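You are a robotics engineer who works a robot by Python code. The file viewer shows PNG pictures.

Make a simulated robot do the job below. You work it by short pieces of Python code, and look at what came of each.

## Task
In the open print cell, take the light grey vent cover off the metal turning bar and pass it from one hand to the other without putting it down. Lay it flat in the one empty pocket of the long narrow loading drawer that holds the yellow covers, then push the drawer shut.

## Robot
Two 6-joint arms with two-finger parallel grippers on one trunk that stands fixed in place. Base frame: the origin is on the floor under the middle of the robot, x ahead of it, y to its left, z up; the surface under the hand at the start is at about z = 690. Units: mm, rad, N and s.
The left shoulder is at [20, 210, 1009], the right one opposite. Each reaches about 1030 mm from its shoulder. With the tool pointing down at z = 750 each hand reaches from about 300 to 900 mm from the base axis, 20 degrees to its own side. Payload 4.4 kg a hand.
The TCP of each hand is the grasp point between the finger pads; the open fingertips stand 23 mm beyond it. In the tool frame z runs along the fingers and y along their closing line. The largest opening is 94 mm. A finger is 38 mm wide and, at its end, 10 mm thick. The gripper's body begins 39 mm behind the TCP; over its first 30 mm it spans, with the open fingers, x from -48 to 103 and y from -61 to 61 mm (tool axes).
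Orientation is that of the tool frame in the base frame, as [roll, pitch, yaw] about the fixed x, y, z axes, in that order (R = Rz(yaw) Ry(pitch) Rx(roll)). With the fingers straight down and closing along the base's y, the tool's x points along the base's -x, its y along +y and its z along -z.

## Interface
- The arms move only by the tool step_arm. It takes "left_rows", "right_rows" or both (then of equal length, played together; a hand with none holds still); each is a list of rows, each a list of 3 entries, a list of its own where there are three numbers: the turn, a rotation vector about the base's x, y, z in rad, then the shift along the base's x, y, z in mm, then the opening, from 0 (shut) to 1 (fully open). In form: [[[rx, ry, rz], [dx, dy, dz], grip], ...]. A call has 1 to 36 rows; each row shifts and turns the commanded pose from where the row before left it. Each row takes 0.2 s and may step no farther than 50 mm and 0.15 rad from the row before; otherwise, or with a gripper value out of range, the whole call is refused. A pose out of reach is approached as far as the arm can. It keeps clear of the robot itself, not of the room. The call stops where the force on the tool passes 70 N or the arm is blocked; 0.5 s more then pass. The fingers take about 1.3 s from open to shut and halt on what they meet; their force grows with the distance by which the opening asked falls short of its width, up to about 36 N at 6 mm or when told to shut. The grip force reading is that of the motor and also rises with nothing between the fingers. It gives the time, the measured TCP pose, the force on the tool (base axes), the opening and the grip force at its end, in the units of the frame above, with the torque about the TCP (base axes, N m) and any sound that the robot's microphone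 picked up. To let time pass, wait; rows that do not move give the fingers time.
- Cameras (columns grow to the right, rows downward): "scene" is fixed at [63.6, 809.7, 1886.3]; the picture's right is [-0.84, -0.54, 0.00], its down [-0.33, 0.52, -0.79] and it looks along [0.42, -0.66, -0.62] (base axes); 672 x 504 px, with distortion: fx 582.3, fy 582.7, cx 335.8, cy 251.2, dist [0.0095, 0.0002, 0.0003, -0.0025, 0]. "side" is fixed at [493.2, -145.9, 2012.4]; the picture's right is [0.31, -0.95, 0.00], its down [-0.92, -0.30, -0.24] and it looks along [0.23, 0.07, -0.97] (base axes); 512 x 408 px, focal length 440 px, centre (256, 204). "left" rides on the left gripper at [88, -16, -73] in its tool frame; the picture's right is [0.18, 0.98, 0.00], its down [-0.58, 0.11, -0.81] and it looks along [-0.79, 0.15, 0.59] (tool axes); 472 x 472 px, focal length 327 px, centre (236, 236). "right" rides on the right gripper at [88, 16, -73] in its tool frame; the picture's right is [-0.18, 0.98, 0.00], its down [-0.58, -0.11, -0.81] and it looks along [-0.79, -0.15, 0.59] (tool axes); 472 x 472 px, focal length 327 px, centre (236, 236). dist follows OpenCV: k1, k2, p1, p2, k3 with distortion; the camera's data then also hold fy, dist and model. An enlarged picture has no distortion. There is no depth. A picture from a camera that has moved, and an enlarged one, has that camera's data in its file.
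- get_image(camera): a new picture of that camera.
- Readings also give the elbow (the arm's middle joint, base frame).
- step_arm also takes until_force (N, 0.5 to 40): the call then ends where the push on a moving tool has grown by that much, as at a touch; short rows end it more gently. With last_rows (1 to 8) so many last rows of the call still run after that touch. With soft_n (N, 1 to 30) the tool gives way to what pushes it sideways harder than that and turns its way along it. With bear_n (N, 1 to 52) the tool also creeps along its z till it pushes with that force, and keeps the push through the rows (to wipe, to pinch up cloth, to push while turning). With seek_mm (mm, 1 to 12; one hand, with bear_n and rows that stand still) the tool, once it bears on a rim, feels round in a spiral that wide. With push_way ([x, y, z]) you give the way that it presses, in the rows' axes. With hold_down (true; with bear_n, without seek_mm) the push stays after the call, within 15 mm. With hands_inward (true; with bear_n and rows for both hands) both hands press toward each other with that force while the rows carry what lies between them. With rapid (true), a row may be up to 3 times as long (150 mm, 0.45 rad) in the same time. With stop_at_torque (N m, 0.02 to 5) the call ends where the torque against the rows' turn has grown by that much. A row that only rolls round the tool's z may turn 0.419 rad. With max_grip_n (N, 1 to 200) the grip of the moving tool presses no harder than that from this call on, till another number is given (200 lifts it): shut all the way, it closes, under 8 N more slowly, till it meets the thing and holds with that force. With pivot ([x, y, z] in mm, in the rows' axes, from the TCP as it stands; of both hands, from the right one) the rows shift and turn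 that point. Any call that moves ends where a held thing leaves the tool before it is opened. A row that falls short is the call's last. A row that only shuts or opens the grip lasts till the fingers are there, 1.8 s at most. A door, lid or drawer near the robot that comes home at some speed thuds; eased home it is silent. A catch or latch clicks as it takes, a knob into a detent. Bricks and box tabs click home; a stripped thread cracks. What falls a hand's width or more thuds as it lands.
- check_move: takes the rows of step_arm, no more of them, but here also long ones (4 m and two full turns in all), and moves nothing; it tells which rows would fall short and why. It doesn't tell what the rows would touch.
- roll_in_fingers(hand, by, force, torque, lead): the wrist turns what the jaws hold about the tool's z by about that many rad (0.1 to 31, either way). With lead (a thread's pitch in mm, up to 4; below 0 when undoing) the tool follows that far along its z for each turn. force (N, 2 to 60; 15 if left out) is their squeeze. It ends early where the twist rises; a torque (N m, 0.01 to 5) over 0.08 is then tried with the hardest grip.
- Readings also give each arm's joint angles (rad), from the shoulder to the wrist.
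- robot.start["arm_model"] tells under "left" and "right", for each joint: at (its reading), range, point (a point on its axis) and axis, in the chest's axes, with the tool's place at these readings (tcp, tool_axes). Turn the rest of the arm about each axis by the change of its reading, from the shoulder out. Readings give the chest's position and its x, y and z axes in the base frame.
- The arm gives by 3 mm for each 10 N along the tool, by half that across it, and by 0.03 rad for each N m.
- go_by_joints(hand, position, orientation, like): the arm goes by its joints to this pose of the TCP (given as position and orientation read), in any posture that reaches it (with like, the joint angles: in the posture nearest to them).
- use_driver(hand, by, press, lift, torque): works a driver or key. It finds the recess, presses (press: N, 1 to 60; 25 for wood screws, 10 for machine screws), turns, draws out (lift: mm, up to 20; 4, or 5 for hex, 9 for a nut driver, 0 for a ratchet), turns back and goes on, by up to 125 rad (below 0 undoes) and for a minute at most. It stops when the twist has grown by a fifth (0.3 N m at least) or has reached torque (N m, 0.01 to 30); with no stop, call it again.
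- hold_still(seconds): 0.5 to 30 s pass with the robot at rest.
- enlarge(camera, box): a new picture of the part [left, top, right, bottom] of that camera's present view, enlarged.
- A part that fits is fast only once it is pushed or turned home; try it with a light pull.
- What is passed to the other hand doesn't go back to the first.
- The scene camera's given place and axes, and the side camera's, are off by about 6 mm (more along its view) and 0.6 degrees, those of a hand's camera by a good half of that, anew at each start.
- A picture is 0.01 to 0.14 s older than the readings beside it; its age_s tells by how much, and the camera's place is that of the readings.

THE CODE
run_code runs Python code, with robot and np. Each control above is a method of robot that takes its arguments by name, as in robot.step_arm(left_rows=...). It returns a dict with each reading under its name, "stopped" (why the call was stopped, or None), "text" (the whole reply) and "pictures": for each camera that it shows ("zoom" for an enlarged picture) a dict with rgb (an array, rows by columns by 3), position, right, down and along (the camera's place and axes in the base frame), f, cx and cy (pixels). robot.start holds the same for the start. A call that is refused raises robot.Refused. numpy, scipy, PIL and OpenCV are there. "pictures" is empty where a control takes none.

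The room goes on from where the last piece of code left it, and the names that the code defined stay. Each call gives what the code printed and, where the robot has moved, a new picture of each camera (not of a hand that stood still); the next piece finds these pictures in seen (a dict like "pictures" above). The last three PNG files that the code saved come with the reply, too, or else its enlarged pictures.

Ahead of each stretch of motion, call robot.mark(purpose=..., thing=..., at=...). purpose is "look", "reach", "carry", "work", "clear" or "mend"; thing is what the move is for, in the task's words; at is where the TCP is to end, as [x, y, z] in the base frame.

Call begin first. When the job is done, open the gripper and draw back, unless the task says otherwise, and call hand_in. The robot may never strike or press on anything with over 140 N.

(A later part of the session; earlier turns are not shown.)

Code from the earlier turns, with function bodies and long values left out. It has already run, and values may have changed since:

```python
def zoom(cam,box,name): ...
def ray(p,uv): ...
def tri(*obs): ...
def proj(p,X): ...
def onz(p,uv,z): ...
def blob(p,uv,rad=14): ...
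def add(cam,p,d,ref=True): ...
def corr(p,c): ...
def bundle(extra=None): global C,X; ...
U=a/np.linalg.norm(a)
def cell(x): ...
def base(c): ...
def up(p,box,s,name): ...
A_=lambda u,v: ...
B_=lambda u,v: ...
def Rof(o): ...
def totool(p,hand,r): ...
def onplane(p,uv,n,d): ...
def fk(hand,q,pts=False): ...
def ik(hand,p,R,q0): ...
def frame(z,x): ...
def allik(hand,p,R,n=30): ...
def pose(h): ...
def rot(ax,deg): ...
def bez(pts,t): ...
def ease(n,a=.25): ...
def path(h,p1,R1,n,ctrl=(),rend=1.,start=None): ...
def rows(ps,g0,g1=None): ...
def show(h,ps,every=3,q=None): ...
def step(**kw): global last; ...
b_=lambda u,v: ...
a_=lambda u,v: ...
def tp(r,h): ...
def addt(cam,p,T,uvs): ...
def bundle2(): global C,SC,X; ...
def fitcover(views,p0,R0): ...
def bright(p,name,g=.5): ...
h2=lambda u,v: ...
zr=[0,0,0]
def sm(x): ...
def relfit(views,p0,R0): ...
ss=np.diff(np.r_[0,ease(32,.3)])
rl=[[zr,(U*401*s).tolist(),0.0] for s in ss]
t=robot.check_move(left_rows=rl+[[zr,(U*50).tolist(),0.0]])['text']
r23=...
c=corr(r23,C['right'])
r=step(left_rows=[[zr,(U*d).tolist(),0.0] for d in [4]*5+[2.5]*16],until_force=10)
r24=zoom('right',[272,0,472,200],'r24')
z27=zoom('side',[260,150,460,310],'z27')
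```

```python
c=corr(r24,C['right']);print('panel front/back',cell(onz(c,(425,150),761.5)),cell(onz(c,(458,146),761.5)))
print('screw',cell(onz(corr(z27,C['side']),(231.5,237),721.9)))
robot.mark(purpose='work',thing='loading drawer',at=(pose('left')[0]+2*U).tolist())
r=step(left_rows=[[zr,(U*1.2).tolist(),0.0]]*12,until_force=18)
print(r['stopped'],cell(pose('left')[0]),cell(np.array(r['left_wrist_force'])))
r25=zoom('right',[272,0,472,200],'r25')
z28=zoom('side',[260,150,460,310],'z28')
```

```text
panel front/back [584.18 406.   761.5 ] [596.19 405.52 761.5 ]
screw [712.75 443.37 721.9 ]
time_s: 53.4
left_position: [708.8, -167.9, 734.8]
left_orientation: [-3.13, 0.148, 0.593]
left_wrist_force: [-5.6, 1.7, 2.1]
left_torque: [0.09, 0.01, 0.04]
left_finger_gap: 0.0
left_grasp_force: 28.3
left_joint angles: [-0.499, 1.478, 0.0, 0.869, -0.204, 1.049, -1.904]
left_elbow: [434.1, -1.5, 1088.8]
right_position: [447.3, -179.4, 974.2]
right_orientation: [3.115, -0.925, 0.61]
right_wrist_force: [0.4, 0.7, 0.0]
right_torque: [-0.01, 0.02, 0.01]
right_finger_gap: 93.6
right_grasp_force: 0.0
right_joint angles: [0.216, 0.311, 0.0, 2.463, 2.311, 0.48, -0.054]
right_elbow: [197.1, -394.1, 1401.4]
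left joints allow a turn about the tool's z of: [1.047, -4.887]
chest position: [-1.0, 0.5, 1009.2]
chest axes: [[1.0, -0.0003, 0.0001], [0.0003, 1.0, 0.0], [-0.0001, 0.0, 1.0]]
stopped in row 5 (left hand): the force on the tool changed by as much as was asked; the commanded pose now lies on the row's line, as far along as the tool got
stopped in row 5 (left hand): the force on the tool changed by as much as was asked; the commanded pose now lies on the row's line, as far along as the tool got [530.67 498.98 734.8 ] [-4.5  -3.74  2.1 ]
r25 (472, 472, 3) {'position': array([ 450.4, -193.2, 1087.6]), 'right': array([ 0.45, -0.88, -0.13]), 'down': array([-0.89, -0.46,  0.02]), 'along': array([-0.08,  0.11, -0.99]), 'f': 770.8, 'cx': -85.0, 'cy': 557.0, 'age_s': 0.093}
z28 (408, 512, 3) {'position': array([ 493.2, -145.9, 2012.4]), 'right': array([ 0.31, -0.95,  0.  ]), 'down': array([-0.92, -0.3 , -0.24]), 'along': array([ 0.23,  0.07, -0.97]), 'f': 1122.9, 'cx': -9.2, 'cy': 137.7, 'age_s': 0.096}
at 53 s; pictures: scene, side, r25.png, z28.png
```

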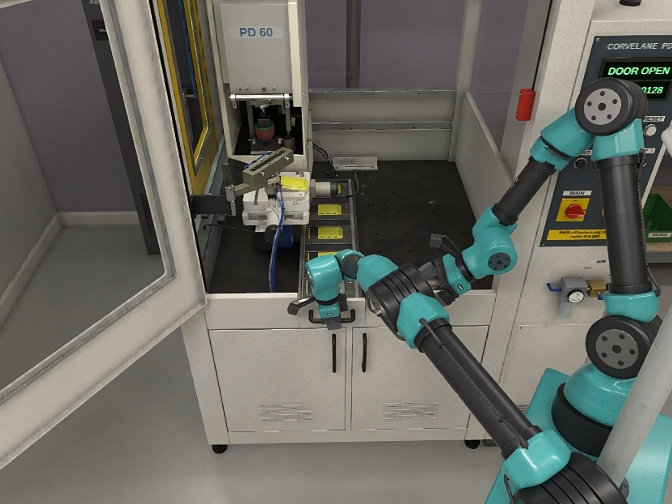

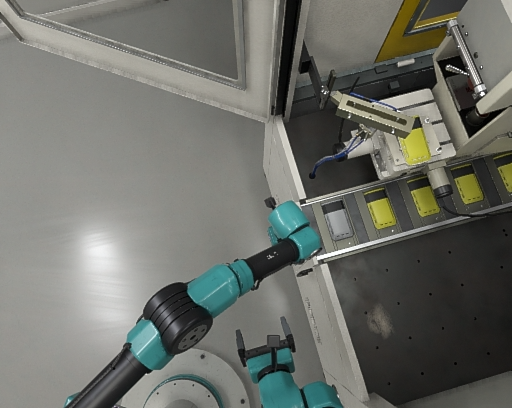

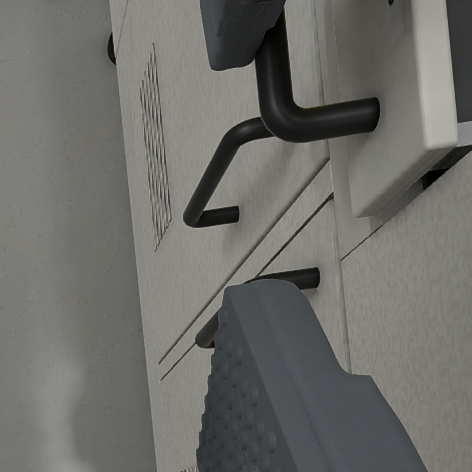

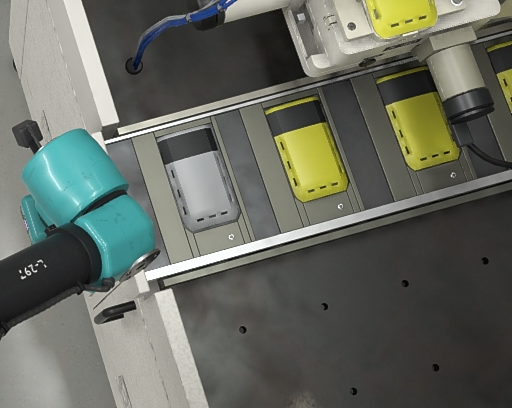

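```python
p0,R0=pose('left');p1=base([370,530,830])
ps=path('left',p1,R0,14,ctrl=[p0-100*U])
rl=rows(ps,0.0,1.0)
t=robot.check_move(left_rows=rl)['text'];print(t)
if 'every row is in reach' in t:
    robot.mark(purpose='clear',thing='loading drawer',at=p1.tolist())
    r=step(left_rows=rl,max_grip_n=200)
    print(r['stopped'],cell(pose('left')[0]))
    z29=zoom('side',[260,150,460,310],'z29')
    z30=zoom('side',[285,185,395,272],'z30')
    z31=zoom('scene',[270,240,400,338],'z31')
```

```text
every row is in reach
time_s: 56.5
left_position: [647.3, -16.0, 827.6]
left_orientation: [-3.141, 0.144, 0.584]
left_wrist_force: [-0.2, -0.5, -0.4]
left_torque: [0.02, 0.04, 0.0]
left_finger_gap: 93.9
left_grasp_force: 0.0
left_joint angles: [-0.396, 1.038, 0.0, 1.536, -0.279, 0.806, -1.923]
left_elbow: [411.8, 125.1, 1253.6]
right_position: [447.5, -179.2, 974.1]
right_orientation: [3.115, -0.925, 0.61]
right_wrist_force: [0.7, -0.1, -0.4]
right_torque: [-0.03, 0.04, 0.03]
right_finger_gap: 93.6
right_grasp_force: 0.1
right_joint angles: [0.216, 0.311, 0.0, 2.463, 2.311, 0.48, -0.054]
right_elbow: [198.6, -396.9, 1405.4]
left joints allow a turn about the tool's z of: [1.047, -4.887]
chest position: [-0.9, 0.5, 1009.2]
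chest axes: [[1.0, 0.0, 0.0], [0.0, 1.0, 0.0], [0.0, 0.0, 1.0]]
None [370.02 531.35 827.6 ]
z29 (408, 512, 3) {'position': array([ 493.2, -145.9, 2012.4]), 'right': array([ 0.31, -0.95,  0.  ]), 'down': array([-0.92, -0.3 , -0.24]), 'along': array([ 0.23,  0.07, -0.97]), 'f': 1122.9, 'cx': -9.2, 'cy': 137.7, 'age_s': 0.1}
z30 (408, 512, 3) {'position': array([ 493.2, -145.9, 2012.4]), 'right': array([ 0.31, -0.95,  0.  ]), 'down': array([-0.92, -0.3 , -0.24]), 'along': array([ 0.23,  0.07, -0.97]), 'f': 2049.7, 'cx': -135.0, 'cy': 90.0, 'age_s': 0.1}
z31 (506, 672, 3) {'position': array([  63.6,  809.7, 1886.3]), 'right': array([-0.84, -0.54,  0.  ]), 'down': array([-0.33,  0.52, -0.79]), 'along': array([ 0.42, -0.66, -0.62]), 'f': 3006.9, 'cx': 339.7, 'cy': 57.6, 'age_s': 0.106}
at 57 s; pictures: scene, left, side, z29.png, z30.png, z31.png
```

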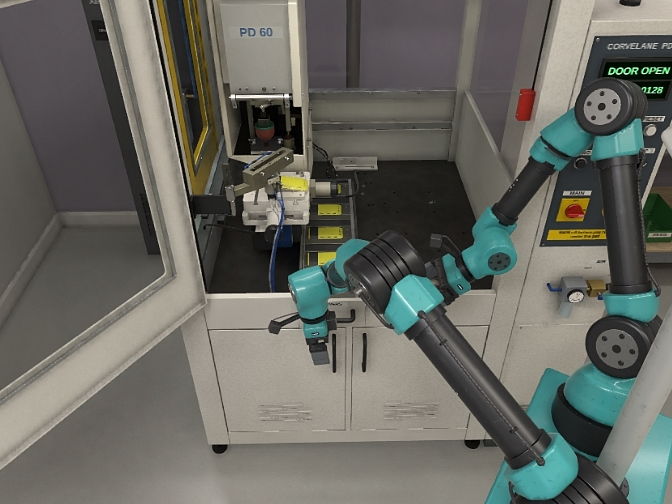

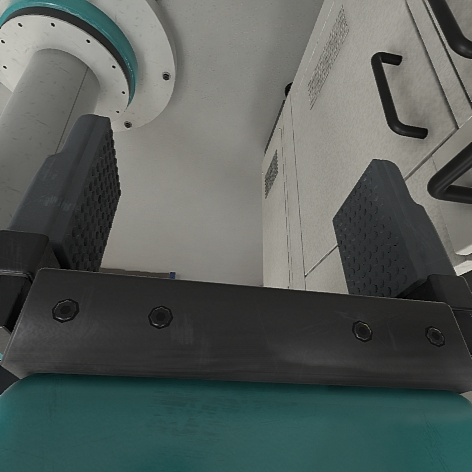

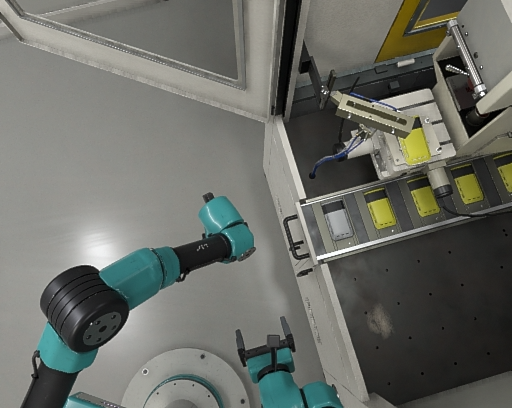

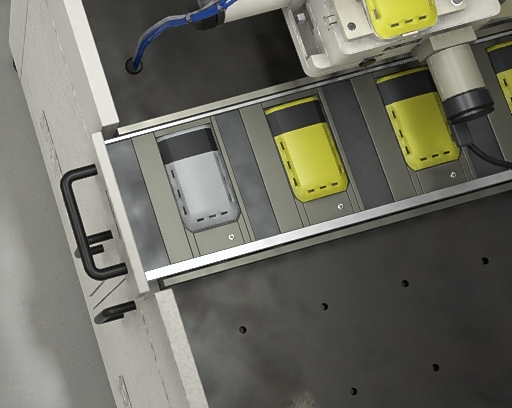

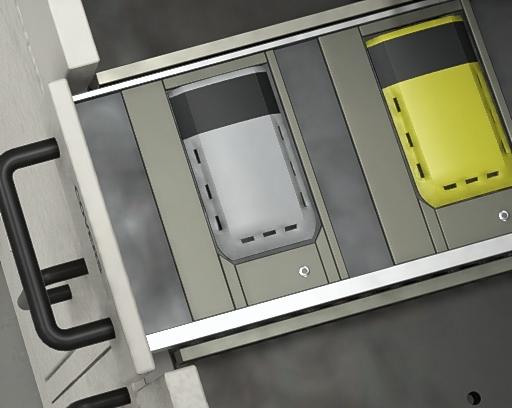

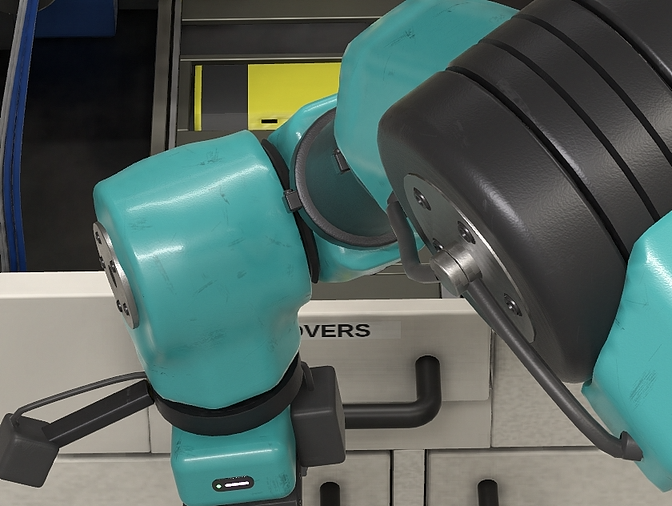

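Request:
hand_in()

```text
Handed in.
```

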